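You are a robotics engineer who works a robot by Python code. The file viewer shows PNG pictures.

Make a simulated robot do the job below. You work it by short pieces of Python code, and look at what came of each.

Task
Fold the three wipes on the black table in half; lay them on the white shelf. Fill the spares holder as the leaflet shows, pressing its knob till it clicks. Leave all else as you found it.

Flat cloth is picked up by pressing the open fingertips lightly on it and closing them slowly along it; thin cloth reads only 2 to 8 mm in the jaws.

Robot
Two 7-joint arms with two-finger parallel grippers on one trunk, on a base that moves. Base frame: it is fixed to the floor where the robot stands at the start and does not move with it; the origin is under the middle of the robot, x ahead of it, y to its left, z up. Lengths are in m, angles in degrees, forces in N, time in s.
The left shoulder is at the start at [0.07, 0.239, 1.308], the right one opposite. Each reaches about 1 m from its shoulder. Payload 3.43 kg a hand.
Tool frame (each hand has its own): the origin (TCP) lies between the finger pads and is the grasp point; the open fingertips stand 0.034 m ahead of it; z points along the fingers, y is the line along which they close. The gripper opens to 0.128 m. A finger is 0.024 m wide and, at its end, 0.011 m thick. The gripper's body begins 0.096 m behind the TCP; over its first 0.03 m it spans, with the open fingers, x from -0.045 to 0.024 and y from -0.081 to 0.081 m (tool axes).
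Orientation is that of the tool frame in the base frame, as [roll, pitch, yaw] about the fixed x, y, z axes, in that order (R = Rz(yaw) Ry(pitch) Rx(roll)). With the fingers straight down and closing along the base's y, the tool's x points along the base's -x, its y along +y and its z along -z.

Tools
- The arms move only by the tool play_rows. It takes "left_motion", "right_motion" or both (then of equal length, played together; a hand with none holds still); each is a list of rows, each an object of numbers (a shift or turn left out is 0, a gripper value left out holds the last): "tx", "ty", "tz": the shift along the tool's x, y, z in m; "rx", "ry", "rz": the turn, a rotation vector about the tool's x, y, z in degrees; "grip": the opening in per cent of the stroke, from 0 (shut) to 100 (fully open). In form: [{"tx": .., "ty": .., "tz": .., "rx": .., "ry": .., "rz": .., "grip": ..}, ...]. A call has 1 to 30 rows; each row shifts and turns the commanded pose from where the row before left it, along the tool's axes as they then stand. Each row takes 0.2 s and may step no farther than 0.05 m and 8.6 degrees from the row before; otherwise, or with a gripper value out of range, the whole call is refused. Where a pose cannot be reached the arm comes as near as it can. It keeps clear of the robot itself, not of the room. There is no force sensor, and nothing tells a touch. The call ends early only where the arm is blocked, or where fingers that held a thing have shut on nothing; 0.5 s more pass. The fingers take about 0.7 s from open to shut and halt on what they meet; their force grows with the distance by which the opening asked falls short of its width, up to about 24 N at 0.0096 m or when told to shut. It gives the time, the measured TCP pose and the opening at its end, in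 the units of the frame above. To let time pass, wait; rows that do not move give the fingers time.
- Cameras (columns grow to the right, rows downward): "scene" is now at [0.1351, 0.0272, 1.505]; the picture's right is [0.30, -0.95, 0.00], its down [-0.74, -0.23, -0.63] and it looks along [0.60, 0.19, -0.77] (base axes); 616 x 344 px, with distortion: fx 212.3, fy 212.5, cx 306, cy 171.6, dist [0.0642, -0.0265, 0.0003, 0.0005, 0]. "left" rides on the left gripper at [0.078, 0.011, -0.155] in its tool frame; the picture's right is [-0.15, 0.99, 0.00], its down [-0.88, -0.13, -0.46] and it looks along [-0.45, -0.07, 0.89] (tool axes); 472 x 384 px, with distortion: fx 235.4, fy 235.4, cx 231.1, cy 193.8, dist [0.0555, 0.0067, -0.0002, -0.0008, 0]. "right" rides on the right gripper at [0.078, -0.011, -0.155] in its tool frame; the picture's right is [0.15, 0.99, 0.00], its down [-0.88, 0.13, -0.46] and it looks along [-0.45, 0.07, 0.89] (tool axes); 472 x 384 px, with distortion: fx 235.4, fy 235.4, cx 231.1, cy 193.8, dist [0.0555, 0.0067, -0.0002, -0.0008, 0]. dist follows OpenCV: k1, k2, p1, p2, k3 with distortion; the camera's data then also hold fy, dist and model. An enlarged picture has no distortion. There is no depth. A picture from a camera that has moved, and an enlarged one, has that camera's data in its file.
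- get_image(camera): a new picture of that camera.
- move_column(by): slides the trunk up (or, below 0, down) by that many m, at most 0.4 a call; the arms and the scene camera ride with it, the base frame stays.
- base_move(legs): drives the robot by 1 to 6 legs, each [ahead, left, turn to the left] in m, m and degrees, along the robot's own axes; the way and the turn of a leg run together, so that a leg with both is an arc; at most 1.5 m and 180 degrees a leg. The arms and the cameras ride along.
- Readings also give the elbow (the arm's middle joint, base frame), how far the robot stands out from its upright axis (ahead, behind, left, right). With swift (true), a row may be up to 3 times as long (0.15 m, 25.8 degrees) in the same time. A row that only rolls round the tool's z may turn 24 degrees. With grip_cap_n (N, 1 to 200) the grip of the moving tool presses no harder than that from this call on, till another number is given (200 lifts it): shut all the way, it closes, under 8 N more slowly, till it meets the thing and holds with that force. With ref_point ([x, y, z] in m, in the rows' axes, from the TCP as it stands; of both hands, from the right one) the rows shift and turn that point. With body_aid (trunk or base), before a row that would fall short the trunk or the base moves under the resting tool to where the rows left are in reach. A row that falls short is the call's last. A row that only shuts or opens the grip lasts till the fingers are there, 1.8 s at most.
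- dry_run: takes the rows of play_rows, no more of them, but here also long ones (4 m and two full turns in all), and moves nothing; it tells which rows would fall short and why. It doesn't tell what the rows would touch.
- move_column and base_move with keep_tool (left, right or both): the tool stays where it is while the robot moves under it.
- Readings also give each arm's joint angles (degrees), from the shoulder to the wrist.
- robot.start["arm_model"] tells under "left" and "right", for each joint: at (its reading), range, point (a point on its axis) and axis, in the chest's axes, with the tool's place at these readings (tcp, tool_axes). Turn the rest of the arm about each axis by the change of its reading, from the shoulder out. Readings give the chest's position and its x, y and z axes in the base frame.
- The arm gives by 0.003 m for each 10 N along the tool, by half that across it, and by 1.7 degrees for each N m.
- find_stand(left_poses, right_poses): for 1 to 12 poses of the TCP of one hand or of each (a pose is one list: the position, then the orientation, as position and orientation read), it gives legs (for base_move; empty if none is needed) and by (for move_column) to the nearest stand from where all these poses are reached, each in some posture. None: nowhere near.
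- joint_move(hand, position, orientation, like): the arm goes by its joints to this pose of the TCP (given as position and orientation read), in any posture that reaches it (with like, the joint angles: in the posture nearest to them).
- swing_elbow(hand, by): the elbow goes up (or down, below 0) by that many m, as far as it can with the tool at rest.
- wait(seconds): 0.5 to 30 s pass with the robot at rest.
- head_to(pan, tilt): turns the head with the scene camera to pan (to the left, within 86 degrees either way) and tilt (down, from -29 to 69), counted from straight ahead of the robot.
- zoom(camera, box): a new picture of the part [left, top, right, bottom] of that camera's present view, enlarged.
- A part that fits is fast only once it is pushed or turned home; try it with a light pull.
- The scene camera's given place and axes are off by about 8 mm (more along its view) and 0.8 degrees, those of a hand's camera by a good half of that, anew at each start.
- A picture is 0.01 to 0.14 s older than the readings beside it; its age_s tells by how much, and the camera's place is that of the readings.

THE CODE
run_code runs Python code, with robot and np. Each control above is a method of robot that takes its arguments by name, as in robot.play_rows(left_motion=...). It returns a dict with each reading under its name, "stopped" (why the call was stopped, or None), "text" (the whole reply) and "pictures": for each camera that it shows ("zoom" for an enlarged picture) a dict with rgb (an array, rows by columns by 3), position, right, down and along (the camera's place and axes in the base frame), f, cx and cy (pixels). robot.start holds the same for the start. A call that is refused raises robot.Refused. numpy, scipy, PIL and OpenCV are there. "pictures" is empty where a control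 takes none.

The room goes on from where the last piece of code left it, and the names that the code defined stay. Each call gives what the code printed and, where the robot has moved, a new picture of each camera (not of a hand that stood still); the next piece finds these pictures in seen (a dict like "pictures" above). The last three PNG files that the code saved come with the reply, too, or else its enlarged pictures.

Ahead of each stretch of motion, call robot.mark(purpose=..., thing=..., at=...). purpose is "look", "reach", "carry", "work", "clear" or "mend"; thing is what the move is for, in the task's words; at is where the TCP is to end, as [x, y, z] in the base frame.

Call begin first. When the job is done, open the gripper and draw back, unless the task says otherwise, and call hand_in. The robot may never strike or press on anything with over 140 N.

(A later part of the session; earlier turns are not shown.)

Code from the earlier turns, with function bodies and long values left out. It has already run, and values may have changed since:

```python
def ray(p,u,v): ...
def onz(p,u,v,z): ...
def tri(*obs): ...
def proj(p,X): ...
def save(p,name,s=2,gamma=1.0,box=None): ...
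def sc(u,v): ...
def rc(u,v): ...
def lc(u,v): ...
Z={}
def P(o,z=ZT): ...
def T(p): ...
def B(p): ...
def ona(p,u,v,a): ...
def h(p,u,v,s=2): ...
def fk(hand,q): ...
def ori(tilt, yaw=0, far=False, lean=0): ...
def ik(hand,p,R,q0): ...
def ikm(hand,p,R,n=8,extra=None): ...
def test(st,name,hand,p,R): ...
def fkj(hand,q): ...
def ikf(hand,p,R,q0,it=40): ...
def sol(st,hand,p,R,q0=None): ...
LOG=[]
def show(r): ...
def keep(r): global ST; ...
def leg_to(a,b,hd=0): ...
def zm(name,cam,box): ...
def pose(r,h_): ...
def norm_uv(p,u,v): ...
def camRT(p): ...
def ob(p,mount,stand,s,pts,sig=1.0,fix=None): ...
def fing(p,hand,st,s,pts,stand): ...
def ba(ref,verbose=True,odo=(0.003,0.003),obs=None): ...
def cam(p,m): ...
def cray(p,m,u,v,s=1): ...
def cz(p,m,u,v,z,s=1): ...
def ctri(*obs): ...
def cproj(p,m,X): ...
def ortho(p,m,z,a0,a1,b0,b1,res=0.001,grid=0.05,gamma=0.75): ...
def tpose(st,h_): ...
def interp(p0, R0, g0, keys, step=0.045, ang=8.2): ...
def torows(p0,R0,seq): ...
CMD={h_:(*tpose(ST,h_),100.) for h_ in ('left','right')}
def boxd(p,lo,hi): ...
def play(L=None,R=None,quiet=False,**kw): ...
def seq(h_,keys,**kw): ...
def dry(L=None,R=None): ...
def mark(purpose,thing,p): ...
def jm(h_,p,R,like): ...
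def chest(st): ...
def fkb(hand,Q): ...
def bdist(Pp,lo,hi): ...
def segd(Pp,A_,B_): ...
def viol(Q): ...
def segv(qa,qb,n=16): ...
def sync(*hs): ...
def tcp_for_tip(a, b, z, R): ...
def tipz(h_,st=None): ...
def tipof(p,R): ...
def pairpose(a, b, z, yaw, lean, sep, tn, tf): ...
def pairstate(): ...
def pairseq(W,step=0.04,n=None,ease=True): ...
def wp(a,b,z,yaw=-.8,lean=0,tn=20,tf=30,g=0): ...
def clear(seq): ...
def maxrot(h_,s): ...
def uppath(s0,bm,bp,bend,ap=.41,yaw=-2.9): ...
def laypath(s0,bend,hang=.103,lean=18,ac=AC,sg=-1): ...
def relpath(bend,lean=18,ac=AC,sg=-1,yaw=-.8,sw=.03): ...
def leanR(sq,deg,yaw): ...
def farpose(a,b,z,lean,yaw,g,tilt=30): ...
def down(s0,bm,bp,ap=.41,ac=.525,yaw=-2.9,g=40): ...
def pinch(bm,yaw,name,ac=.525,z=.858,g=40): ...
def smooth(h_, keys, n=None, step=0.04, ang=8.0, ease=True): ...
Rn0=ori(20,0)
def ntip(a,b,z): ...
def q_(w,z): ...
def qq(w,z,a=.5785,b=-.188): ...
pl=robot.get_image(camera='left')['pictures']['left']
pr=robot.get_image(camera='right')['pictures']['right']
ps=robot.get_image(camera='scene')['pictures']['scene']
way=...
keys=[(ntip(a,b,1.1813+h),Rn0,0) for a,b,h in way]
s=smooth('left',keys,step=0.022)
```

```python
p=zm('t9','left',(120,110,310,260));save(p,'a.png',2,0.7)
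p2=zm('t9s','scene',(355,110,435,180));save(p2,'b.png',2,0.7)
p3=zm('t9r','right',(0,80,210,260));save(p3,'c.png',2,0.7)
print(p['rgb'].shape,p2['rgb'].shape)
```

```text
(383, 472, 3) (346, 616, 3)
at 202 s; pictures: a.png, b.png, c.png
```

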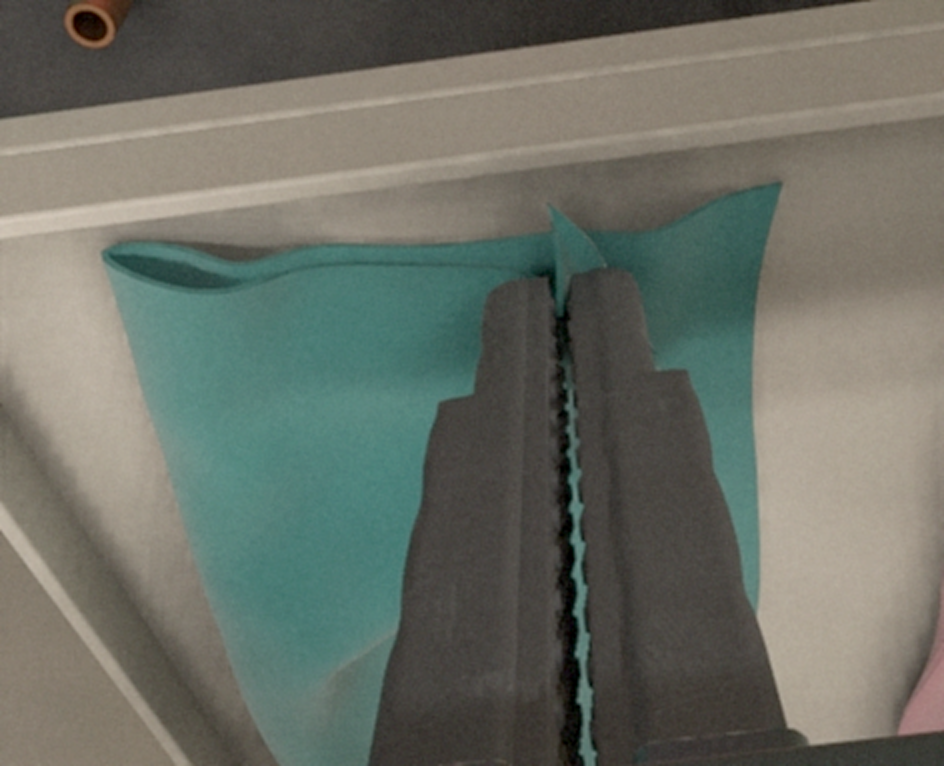

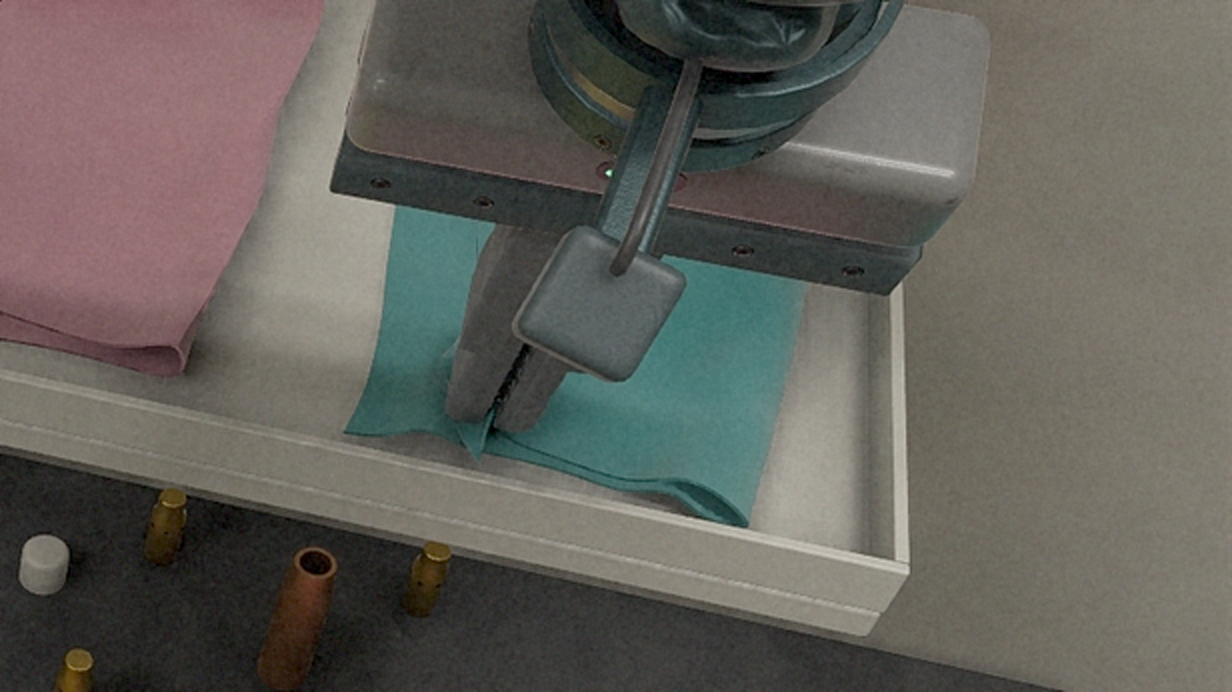

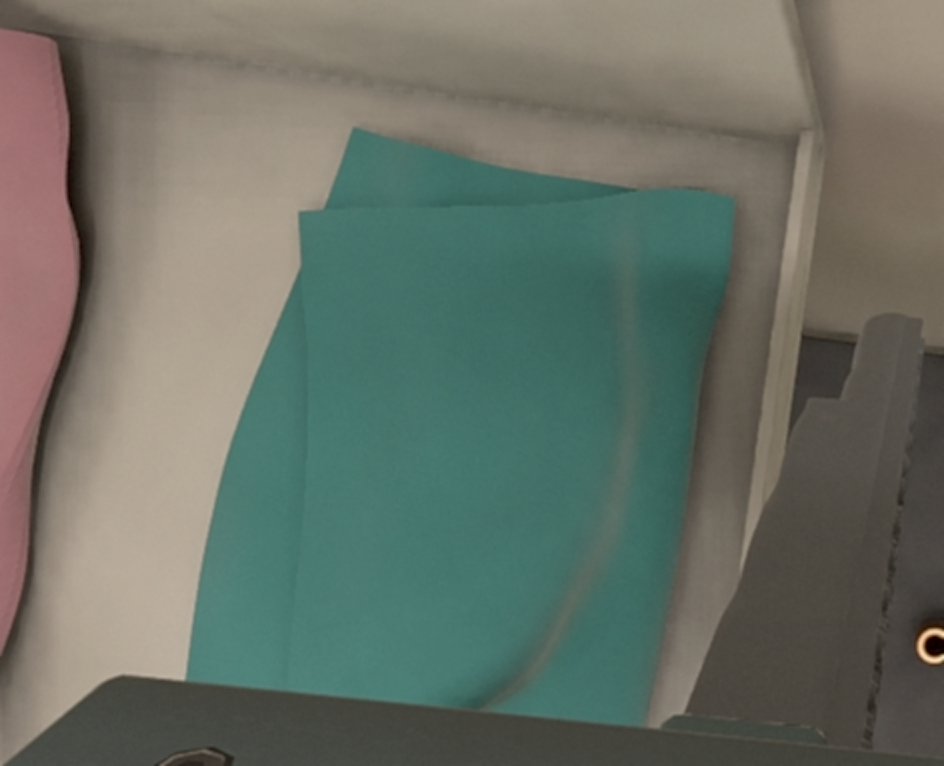

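```python
print('bottom corner',cz(Z['t9'],'left',781,183,1.180,2), ctri((Z['t9'],'left',781,183,2),(Z['t9s'],'scene',345,432,2)))
print('loop end',cz(Z['t9'],'left',103,255,1.184,2), ctri((Z['t9'],'left',103,255,2),(Z['t9s'],'scene',748,522,2)))
print('pinched corner', ctri((Z['t9'],'left',548,203,2),(Z['t9s'],'scene',479,458,2)))
for uv in [(354,127),(300,212),(735,200),(190,678),(288,680),(645,722)]: print(uv,cz(Z['t9r'],'right',*uv,1.181,2))
```

```text
bottom corner [ 0.5831 -0.1192  1.18  ] (array([ 0.5818, -0.1198,  1.1811]), array([0.0005, 0.0005]))
loop end [ 0.5753 -0.2315  1.184 ] (array([ 0.58  , -0.2351,  1.1785]), array([0.0008, 0.0008]))
pinched corner (array([ 0.5736, -0.1577,  1.1892]), array([0., 0.]))
(354, 127) [ 0.8303 -0.1477  1.181 ]
(300, 212) [ 0.8045 -0.1367  1.181 ]
(735, 200) [ 0.8241 -0.2543  1.181 ]
(190, 678) [ 0.6741 -0.1262  1.181 ]
(288, 680) [ 0.6762 -0.1516  1.181 ]
(645, 722) [ 0.6745 -0.2479  1.181 ]
at 202 s; pictures: none, as the robot has not moved
```

```python
mark('clear','teal wipe',ntip(0.598,-0.138,1.1813+0.05))
s=seq('left',[(ntip(0.599,-0.156,1.1813+0.004),Rn0,0,2),(ntip(0.599,-0.139,1.1813+0.0035),Rn0,28,4),(ntip(0.599,-0.138,1.1813+0.012),Rn0,29,1),(ntip(0.597,-0.138,1.1813+0.05),Rn0,29,2)])
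r=play(s)
p=zm('t10','left',(120,90,330,260));save(p,'a.png',2,0.7)
p2=zm('t10s','scene',(355,100,435,180));save(p2,'b.png',2,0.7)
p3=zm('t10r','right',(0,80,210,260));save(p3,'c.png',2,0.7)
```

```text
left at [ 0.5965 -0.1385  1.2672] err mm [-0.1 -0.5 -0.2] deg [0.38 0.2  0.14] w 0.0359 q [98.1, 11.6, -93.6, 99.9, -102.6, 86.4, -91.1] elb [0.46 0.2  1.51]
t 205.3 stopped None chest z 1.4489
at 205 s; pictures: scene, left, a.png, b.png, c.png
```

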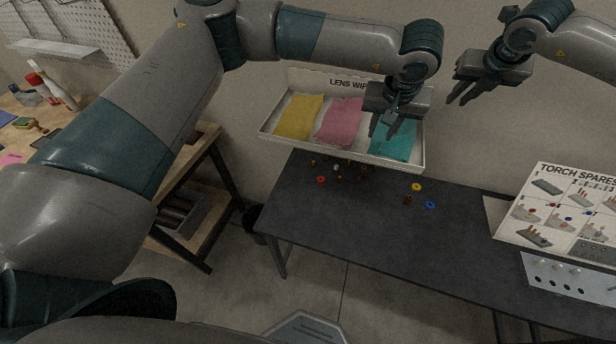

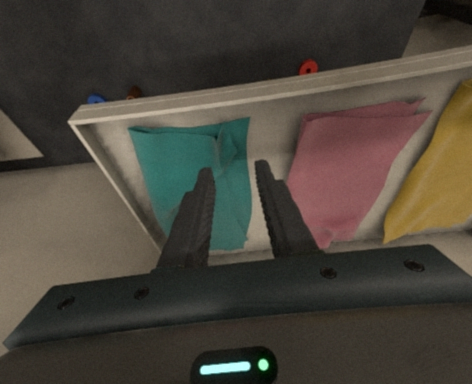

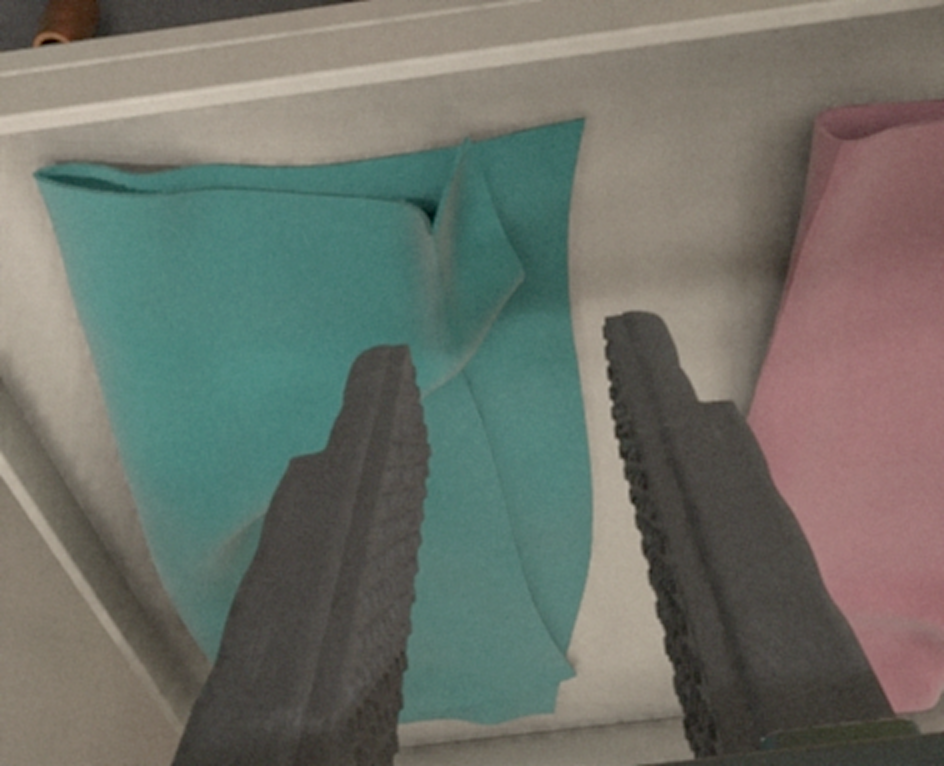

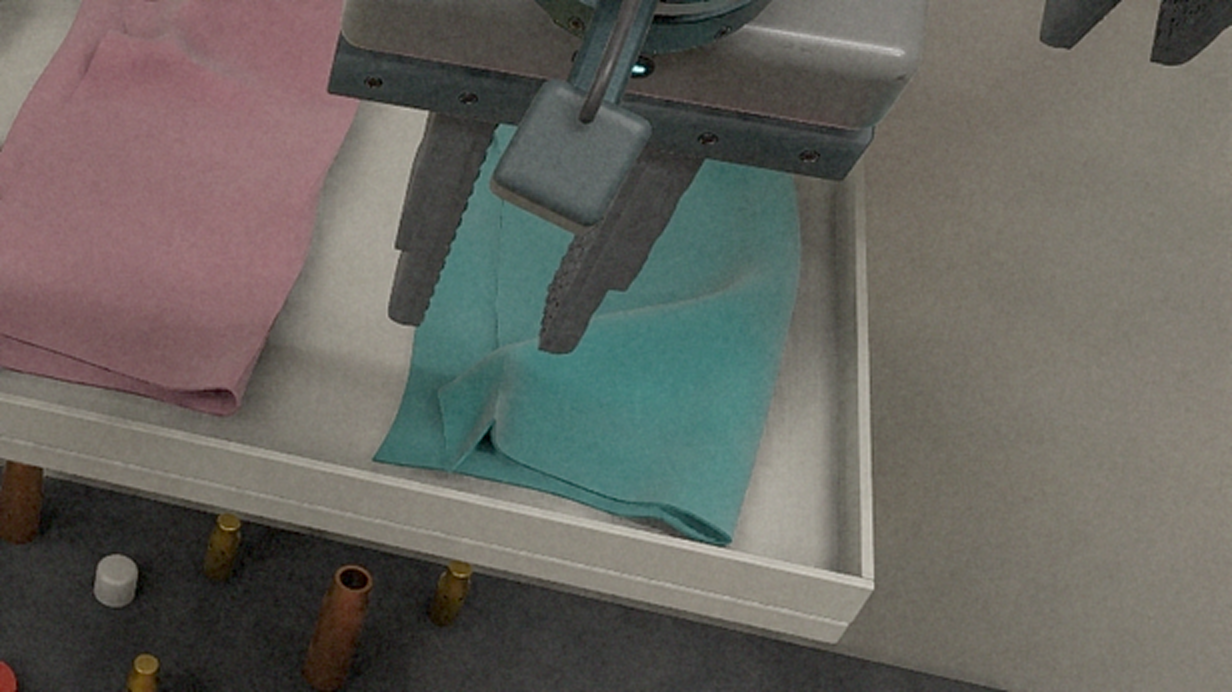

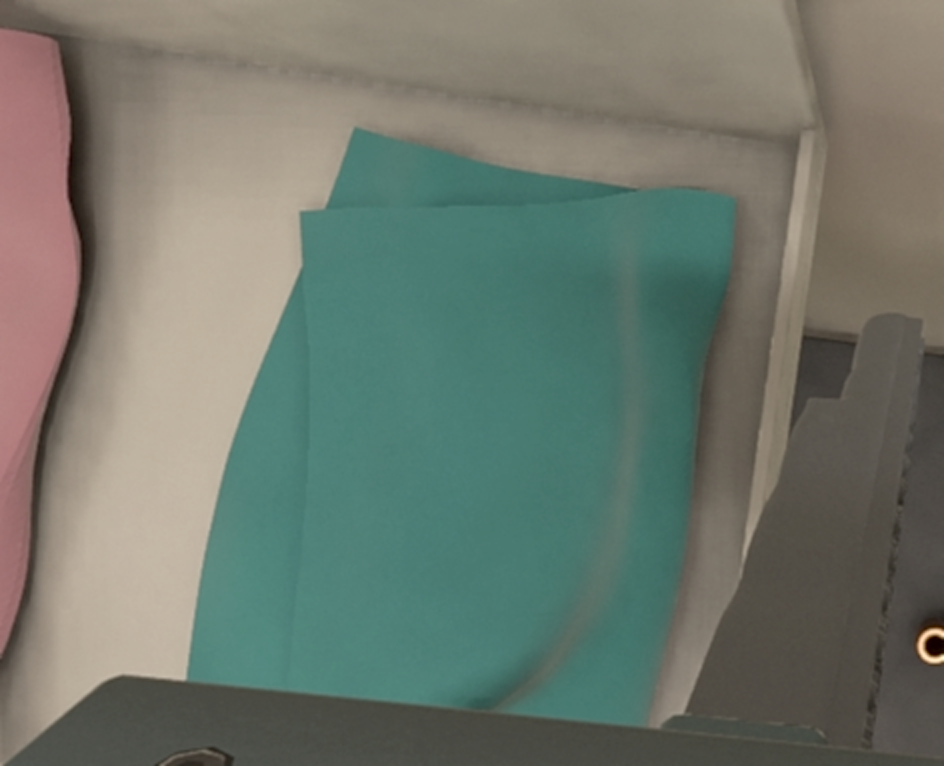

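```python
L=Z['t10'];S=Z['t10s']
for n,a,b in [('bot',(585,118),(374,460)),('top',(468,138),(452,470)),('kink',(523,275),(440,390)),('ridge',(433,232),(493,420)),('loop',(35,176),(732,543)),('ridge2',(463,370),(500,347))]:
    print(n,ctri((L,'left',*a,2),(S,'scene',*b,2)))
p=zm('t10b','left',(195,105,265,175));save(p,'a.png',2,0.7)
p2=zm('t10sb','scene',(372,138,402,162));save(p2,'b.png',2,0.7)
p3=zm('t10sc','scene',(255,75,435,180));save(p3,'c.png',2,0.7)
```

```text
bot (array([ 0.5855, -0.1173,  1.1788]), array([0.0007, 0.0007]))
top (array([ 0.5838, -0.1424,  1.1831]), array([0.001, 0.001]))
kink (array([ 0.619 , -0.1346,  1.1854]), array([0.0006, 0.0006]))
ridge (array([ 0.5955, -0.1517,  1.198 ]), array([0.0005, 0.0005]))
loop (array([ 0.5807, -0.2351,  1.1784]), array([0.0004, 0.0004]))
ridge2 (array([ 0.6417, -0.1522,  1.1897]), array([0.0004, 0.0004]))
at 205 s; pictures: a.png, b.png, c.png
```

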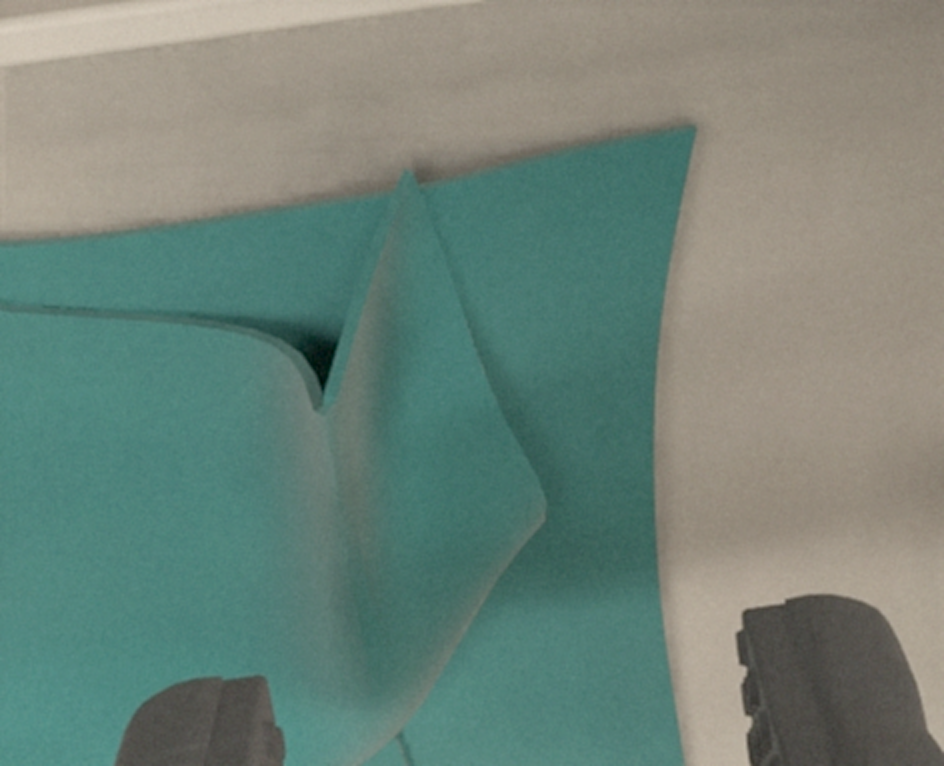

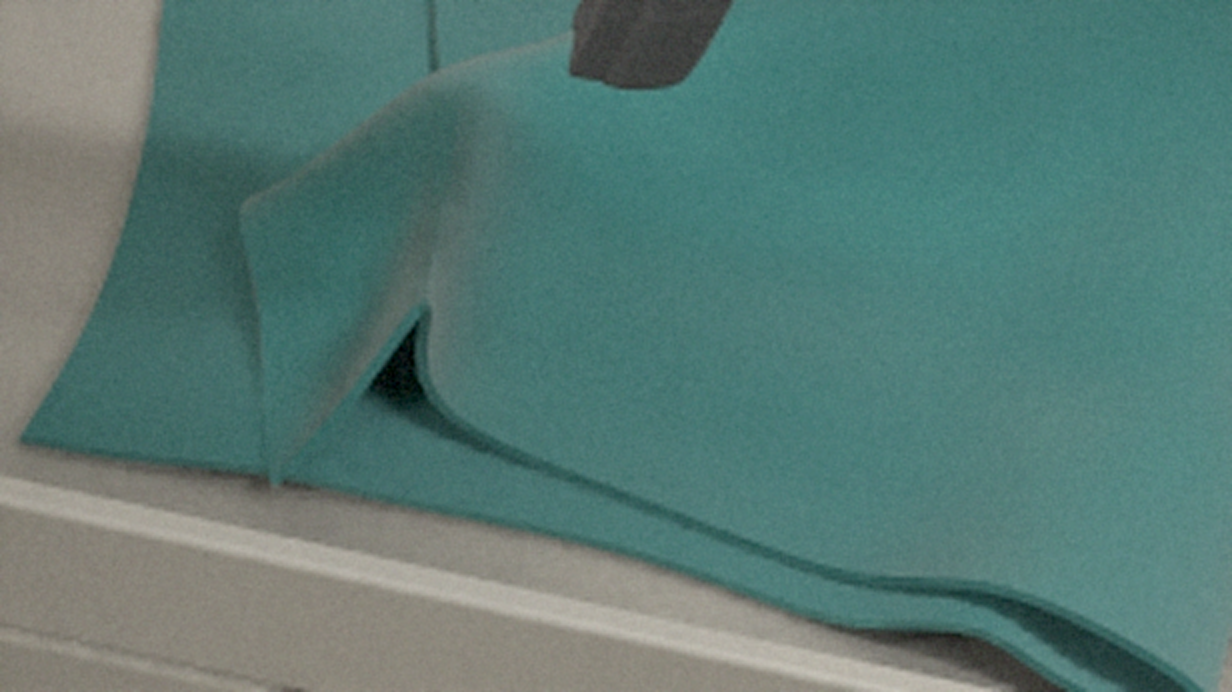

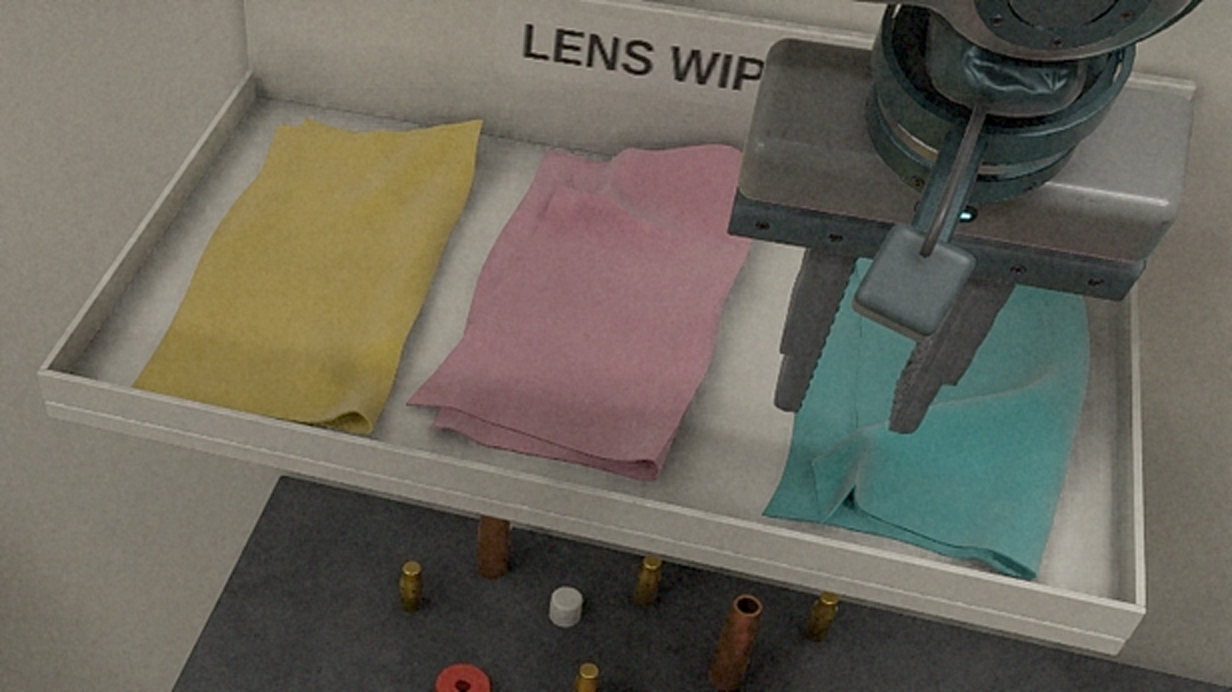

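```python
def ftip(a,b,z,R): return np.array([a,b,z])-R@[-.012,0,.034]
Rf0=ori(30,0,True);Rf1=ori(30,-9,True)
zc=1.1816
L1=smooth('left',[(ntip(0.598,-0.1545,zc+0.028),Rn0,12),(ntip(0.598,-0.1545,zc+0.004),Rn0,12)],n=9)
R1=smooth('right',[(ftip(0.775,-0.24,zc+0.075,Rf0),Rf0,8),(ftip(0.786,-0.157,zc+0.03,Rf0),Rf0,0),(ftip(0.788,-0.153,zc+0.004,Rf0),Rf0,0)],n=9)
print(clear(R1));dry(L1,R1)
for p,R,g in R1: print(p.round(3),round(g))
# previous hand separations at pair work
for l in LOG[-40:]:
    try: print(l['time'],T(l['left_position']).round(3),T(l['right_position']).round(3),np.round(tipz('left',l),4),np.round(tipz('right',l),4))
    except Exception as e: pass
```

```text
(-0.013, 'f2', 8)
dry: every row is in reach
[ 0.753 -0.312  1.305] 16
[ 0.759 -0.286  1.302] 13
[ 0.765 -0.26   1.297] 10
[ 0.769 -0.235  1.291] 7
[ 0.772 -0.21   1.283] 5
[ 0.775 -0.186  1.273] 2
[ 0.778 -0.164  1.258] 0
[ 0.781 -0.154  1.234] 0
[ 0.781 -0.153  1.221] 0
68.1 [ 0.61  -0.152  1.381] [ 0.791 -0.157  1.38 ] [1.3449 1.3449] [1.3449 1.3449]
70.6 [0.609 0.066 1.38 ] [0.79  0.062 1.38 ] [1.3443 1.3443] [1.3446 1.3446]
75.8 [ 0.603 -0.07   1.225] [ 0.783 -0.072  1.224] [1.1901 1.1908] [1.1904 1.1896]
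77.4 [ 0.601 -0.08   1.226] [ 0.781 -0.097  1.226] [1.1914 1.1921] [1.1927 1.1919]
82.1 [ 0.6   -0.058  1.226] [ 0.782 -0.054  1.225] [1.191  1.1917] [1.1917 1.1909]
85.2 [ 0.566 -0.1    1.295] [ 0.746 -0.095  1.295] [1.2556 1.2642] [1.2647 1.2563]
88.2 [0.609 0.027 1.229] [0.79  0.011 1.226] [1.1925 1.1926] [1.1893 1.1917]
89.1 [0.608 0.03  1.218] [0.789 0.015 1.218] [1.1816 1.1815] [1.1813 1.1835]
89.7 [0.608 0.03  1.217] [0.789 0.015 1.218] [1.1814 1.1813] [1.1814 1.1848]
91.2 [0.608 0.03  1.218] [0.788 0.012 1.217] [1.1818 1.1815] [1.1814 1.1822]
103.4 [0.608 0.03  1.218] [0.789 0.013 1.217] [1.182  1.1819] [1.1815 1.1819]
106.3 [0.608 0.03  1.217] [0.774 0.075 1.219] [1.1812 1.1809] [1.1815 1.185 ]
109.0 [0.568 0.03  1.264] [0.771 0.054 1.217] [1.2278 1.2277] [1.1813 1.1813]
112.3 [0.569 0.03  1.264] [ 0.786 -0.016  1.225] [1.2278 1.2277] [1.1898 1.1898]
116.1 [0.569 0.03  1.264] [0.748 0.021 1.293] [1.2276 1.2275] [1.2574 1.2575]
120.3 [0.429 0.084 0.903] [0.61  0.077 0.902] [0.867  0.8669] [0.8663 0.8664]
121.1 [0.429 0.083 0.897] [0.609 0.074 0.897] [0.8609 0.8609] [0.8613 0.8611]
125.1 [0.43  0.083 0.897] [0.61  0.074 0.897] [0.8608 0.8609] [0.8614 0.8613]
126.8 [0.416 0.084 0.923] [0.597 0.075 0.922] [0.8866 0.8866] [0.8863 0.8863]
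129.8 [0.416 0.083 0.903] [0.614 0.073 0.903] [0.8671 0.8671] [0.8672 0.8672]
134.5 [0.416 0.083 0.903] [0.611 0.073 0.897] [0.8671 0.8671] [0.8612 0.8612]
137.3 [0.295 0.054 1.075] [0.491 0.043 1.074] [1.0393 1.0393] [1.0388 1.0388]
142.5 [0.608 0.211 1.365] [0.804 0.208 1.364] [1.3286 1.3286] [1.3288 1.3288]
146.4 [0.614 0.075 1.225] [0.808 0.073 1.224] [1.1908 1.1914] [1.191  1.1903]
149.4 [0.571 0.031 1.299] [0.765 0.03  1.298] [1.2596 1.2674] [1.2676 1.2597]
153.3 [0.436 0.42  1.367] [0.526 0.019 1.308] [1.3308 1.3307] [1.2753 1.2754]
155.0 [0.421 0.259 1.365] [ 0.509 -0.143  1.308] [1.3292 1.3289] [1.2748 1.2751]
159.4 [ 0.605 -0.214  1.232] [ 0.773 -0.208  1.231] [1.1958 1.1959] [1.1957 1.1956]
170.6 [ 0.605 -0.213  1.218] [ 0.773 -0.205  1.217] [1.1817 1.1818] [1.1819 1.1818]
174.3 [ 0.605 -0.1    1.343] [ 0.773 -0.102  1.343] [1.3072 1.3071] [1.3073 1.3073]
179.8 [ 0.603 -0.232  1.225] [ 0.771 -0.234  1.225] [1.1887 1.1914] [1.191 1.19 ]
181.9 [ 0.578 -0.173  1.265] [ 0.75  -0.239  1.285] [1.2285 1.2301] [1.2507 1.2484]
185.6 [ 0.585 -0.1    1.271] [ 0.751 -0.239  1.285] [1.235 1.235] [1.2507 1.2483]
187.6 [ 0.608 -0.106  1.227] [ 0.75  -0.239  1.285] [1.1906 1.1906] [1.2509 1.2486]
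190.2 [ 0.618 -0.094  1.217] [ 0.75  -0.239  1.285] [1.181  1.1809] [1.251  1.2487]
192.2 [ 0.585 -0.12   1.26 ] [ 0.75  -0.239  1.285] [1.2244 1.2245] [1.2508 1.2485]
196.2 [ 0.585 -0.15   1.251] [ 0.75  -0.239  1.285] [1.2158 1.2157] [1.2508 1.2484]
199.8 [ 0.578 -0.188  1.218] [ 0.75  -0.325  1.305] [1.1814 1.1815] [1.2692 1.2691]
202.5 [ 0.59  -0.159  1.223] [ 0.75  -0.325  1.304] [1.1868 1.1869] [1.2691 1.269 ]
205.3 [ 0.597 -0.139  1.267] [ 0.75  -0.325  1.305] [1.231  1.2313] [1.2692 1.2691]
at 205 s; pictures: scene
```

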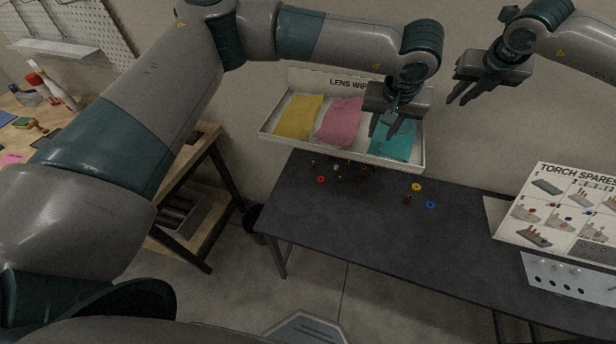

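```python
mark('mend','teal wipe',ntip(0.598,-0.1545,zc))
r=play(L1,R1)
print(tipz('left'),tipz('right'))
p=zm('t11','left',(160,110,310,230));save(p,'a.png',2,0.7)
p3=zm('t11r','right',(140,100,340,260));save(p3,'b.png',2,0.7)
```

```text
left at [ 0.5976 -0.1539  1.2208] err mm [-0.   0.6 -0.9] deg [ 0.19 -0.2   0.17] w 0.014 q [94.4, 9.4, -96.3, 98.6, -107.1, 84.0, -89.1] elb [0.47 0.18 1.48]
right at [ 0.782  -0.1529  1.221 ] err mm [ 0.6  0.1 -0. ] deg [ 0.35 -0.2  -0.2 ] w 0.0 q [91.0, 16.8, -95.1, 77.3, -115.8, 71.5, 66.7] elb [ 0.46 -0.43  1.45]
t 208.5 stopped None chest z 1.4492
[np.float64(1.1847), np.float64(1.1848)] [np.float64(1.1856), np.float64(1.1856)]
at 209 s; pictures: scene, right, left, a.png, b.png
```

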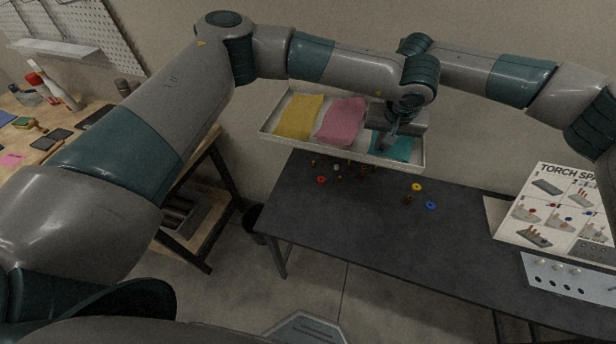

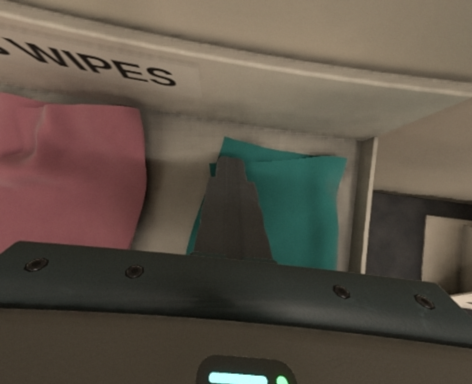

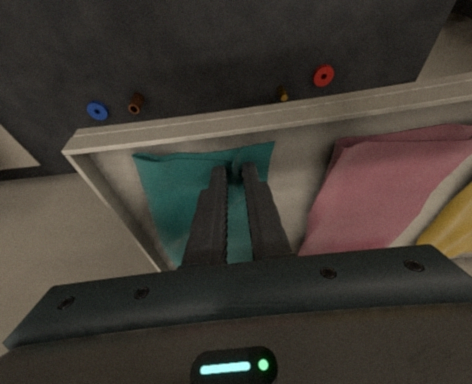

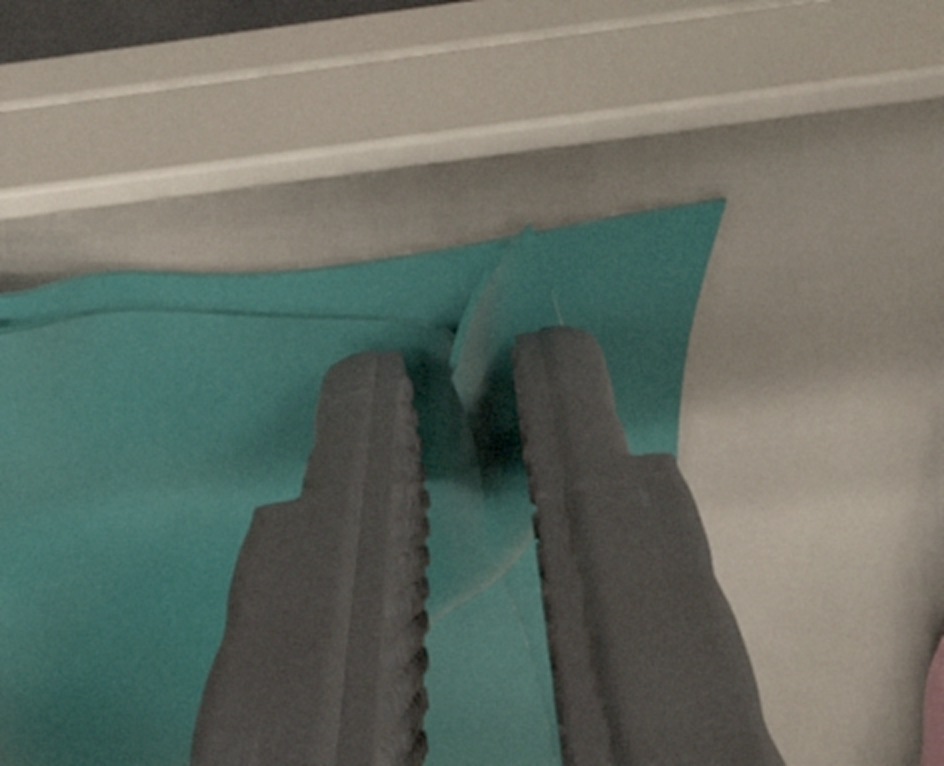

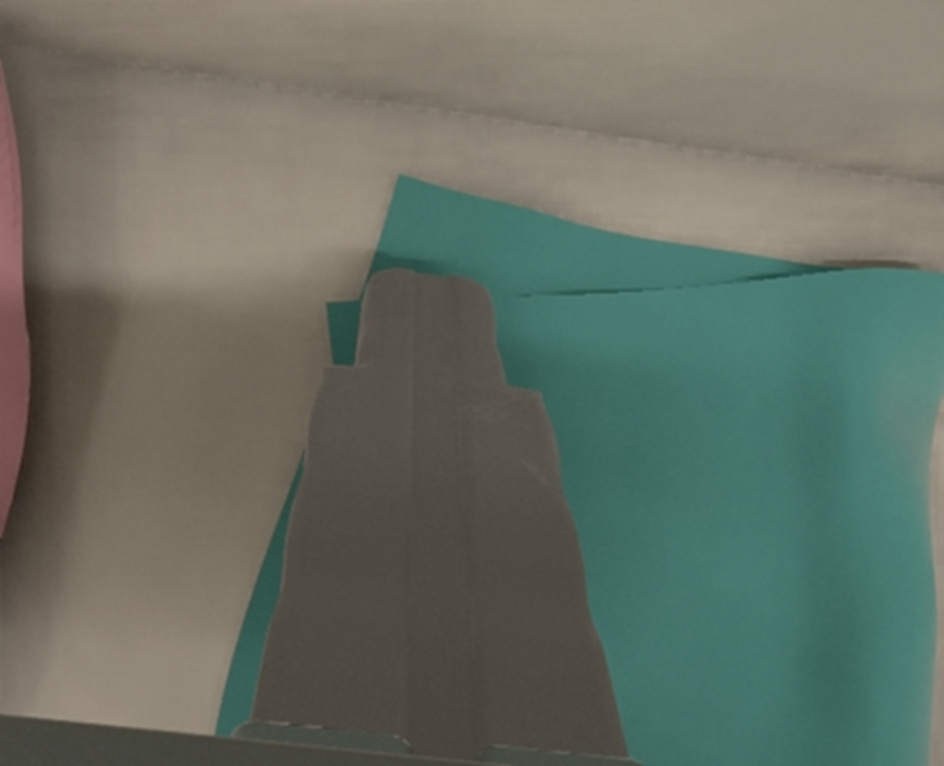

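```python
zl=zc+0.0005
L2=seq('left',[(ntip(0.598,-0.155,zl),Rn0,12,2),(ntip(0.598,-0.155,zl),Rn0,12,1),(ntip(0.598,-0.1455,zl),Rn0,27,5),(ntip(0.598,-0.1455,zl),Rn0,27,3)])
R2=seq('right',[(ftip(0.788,-0.153,zc,Rf0),Rf0,0,2),(ftip(0.788,-0.153,zc,Rf0),Rf0,0,4),(ftip(0.807,-0.150,zc,Rf1),Rf1,0,5)])
dry(L2,R2)
mark('mend','teal wipe',ntip(0.598,-0.1455,zc))
r=play(L2,R2)
print(tipz('left'),tipz('right'))
p=zm('t12','left',(130,110,310,250));save(p,'a.png',2,0.7)
p3=zm('t12r','right',(140,100,360,270));save(p3,'b.png',2,0.7)
p2=zm('t12s','scene',(355,110,435,180));save(p2,'c.png',2,0.7)
```

```text
dry: every row is in reach
left at [ 0.5977 -0.1448  1.2183] err mm [0.  0.7 0.1] deg [ 0.28 -0.1   0.2 ] w 0.0343 q [94.3, 10.5, -96.5, 99.5, -107.3, 83.8, -89.3] elb [0.47 0.19 1.48]
right at [ 0.8004 -0.1483  1.2181] err mm [-0.1  0.7  1.1] deg [ 0.2   0.17 -0.  ] w 0.0 q [90.6, 12.2, -95.1, 69.4, -116.1, 74.3, 71.5] elb [ 0.47 -0.4   1.45]
t 211.1 stopped None chest z 1.4491
[np.float64(1.1822), np.float64(1.1823)] [np.float64(1.1826), np.float64(1.1826)]
at 211 s; pictures: scene, right, left, a.png, b.png, c.png
```

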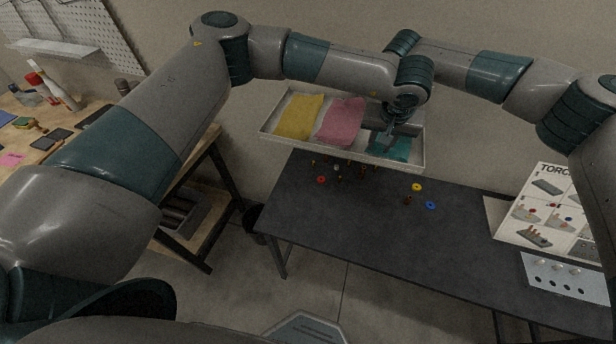

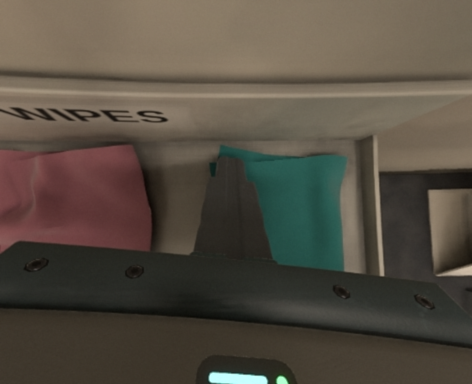

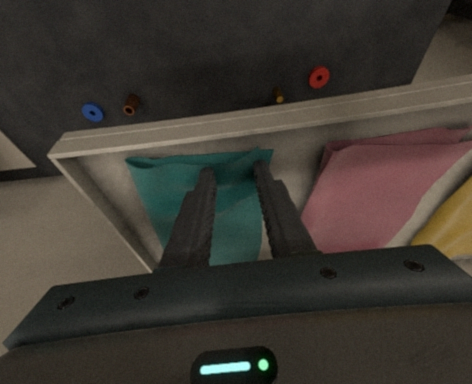

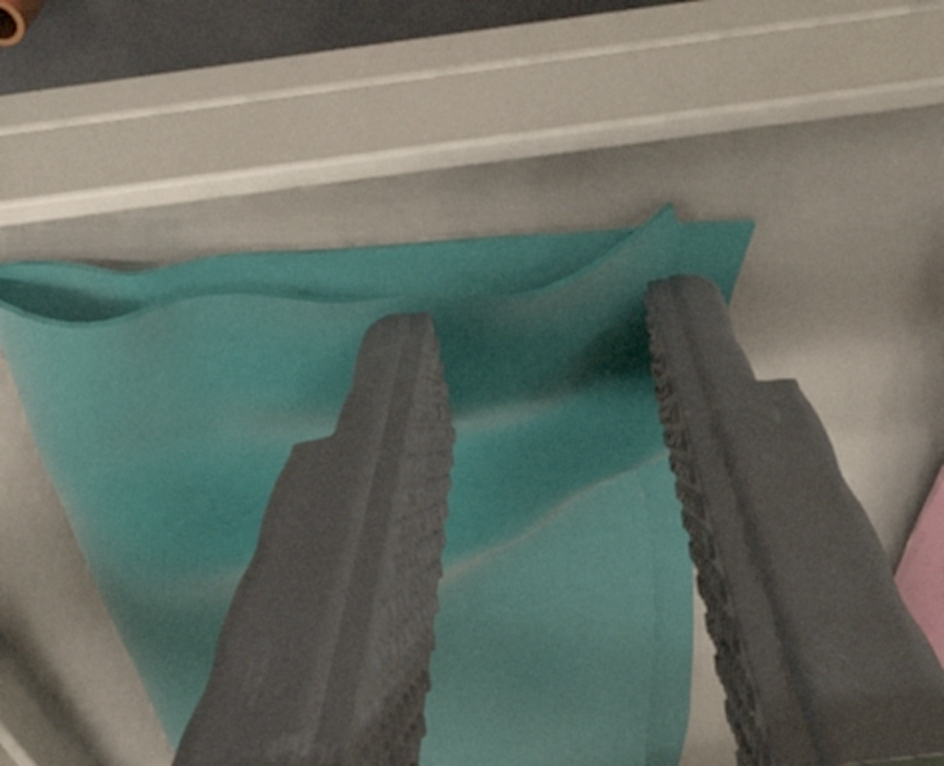

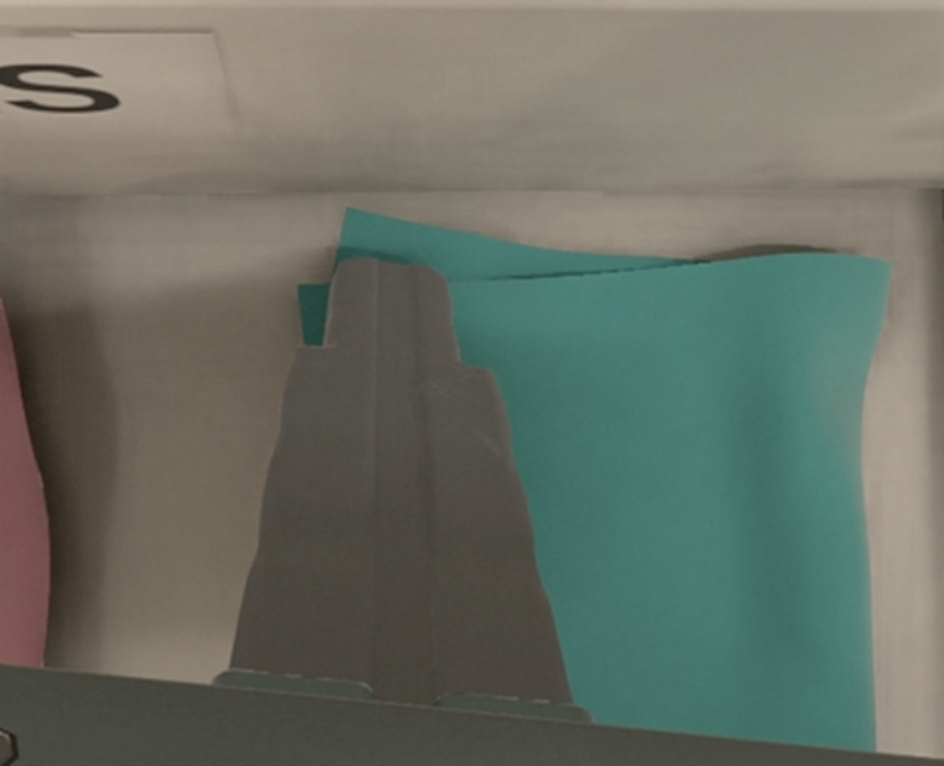

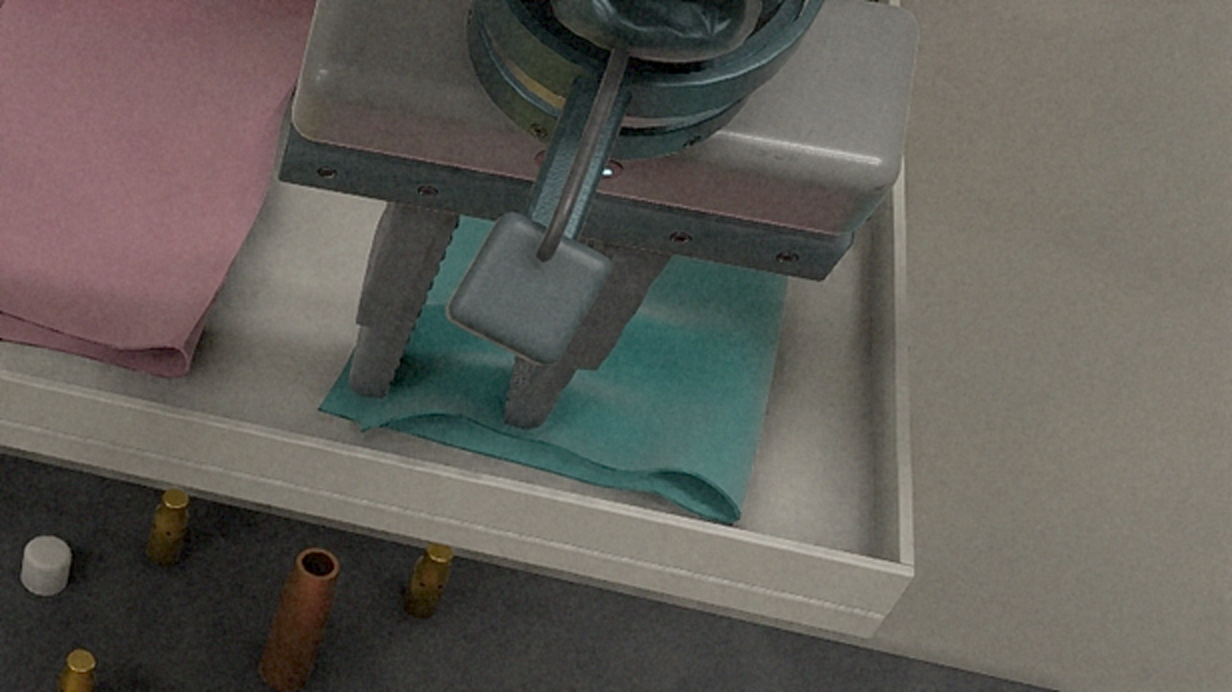

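```python
sync()
pL,pR=CMD['left'][0],CMD['right'][0]
Ls=smooth('left',[(pL+[0,0,0.035],Rn0,27),(pL+[-0.03,0.08,0.10],Rn0,30),((0.47,0.13,1.355),Rn0,35),((0.42,0.26,1.366),Rn0,40)],n=15)
Ls+= [Ls[-1]]*3
Rs=smooth('right',[(pR+[-0.003,-0.002,0.04],Rf1,0),(pR+[-0.02,-0.02,0.075],ori(32,-7,True),8)],n=6)
C0=CMD['right'];CMD['right']=Rs[-1]
Rs+=smooth('right',[((0.66,-0.19,1.305),ori(39,0,True),22),((0.505,-0.18,1.308),ori(45,9,True),36)],n=12)
CMD['right']=C0
def hsph(p,R,g):
    w=g*.00064+.006
    return [(p+R@np.array(c),r_) for c,r_ in (([0,0,-.236],.06),([0,0,-.17],.05),([.085,0,-.168],.033),([-.01,.055,-.125],.042),([-.01,-.055,-.125],.042),([0,w,.026],.015),([0,-w,.026],.015),([0,w,-.04],.022),([0,-w,-.04],.022))]
print([round(min(np.linalg.norm(a-b)-ra-rb for a,ra in hsph(*l) for b,rb in hsph(*r_)),3) for l,r_ in zip(Ls,Rs)])
print(clear(Ls[1:]),clear(Rs[1:]))
dry(Ls,Rs)
```

```text
[np.float64(0.04), np.float64(0.037), np.float64(0.039), np.float64(0.038), np.float64(0.046), np.float64(0.067), np.float64(0.086), np.float64(0.105), np.float64(0.129), np.float64(0.157), np.float64(0.188), np.float64(0.219), np.float64(0.245), np.float64(0.273), np.float64(0.285), np.float64(0.28), np.float64(0.277), np.float64(0.275)]
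(0.035, 'f2', 0) (0.009, 'f2', 0)
dry: every row is in reach
at 211 s; pictures: scene
```

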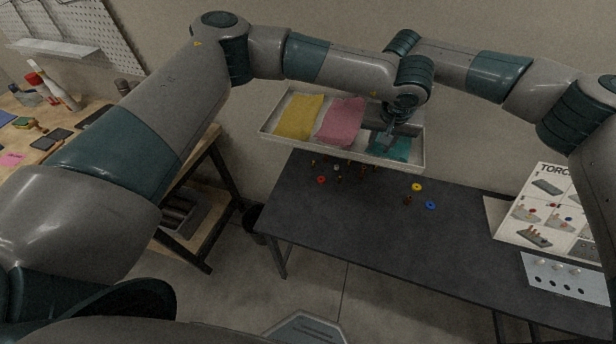

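```python
print([ (p-pL).round(3) for p,_,_ in Ls[:3]],[ (p-pR).round(3) for p,_,_ in Rs[:3]])
mark('clear','teal wipe',Rs[-1][0])
r=play(Ls,Rs)
p3=zm('w_s','scene',(255,75,435,180));save(p3,'a.png',2,0.7)
pr=robot.get_image(camera='right')['pictures']['right'];Z['w_r']=pr;save(pr,'b.png',2,0.7)
```

```text
[array([0.   , 0.   , 0.018]), array([-0.002,  0.006,  0.053]), array([-0.012,  0.032,  0.076])] [array([-0.   , -0.   ,  0.008]), array([-0.001, -0.001,  0.025]), array([-0.003, -0.002,  0.042])]
left at [0.4209 0.2601 1.3651] err mm [ 0.9  0.1 -0.9] deg [-0.09 -0.1  -0.23] w 0.0512 q [108.3, 74.5, -81.9, 138.0, -85.7, 94.3, -116.9] elb [0.18 0.54 1.5 ]
right at [ 0.5046 -0.1796  1.3052] err mm [-0.4  0.4 -2.8] deg [-0.11 -0.22 -0.04] w 0.045 q [99.6, 31.1, -95.5, 142.4, -129.7, 93.6, 103.1] elb [ 0.42 -0.53  1.51]
t 216.2 stopped None chest z 1.4492
at 216 s; pictures: scene, right, left, a.png, b.png
```

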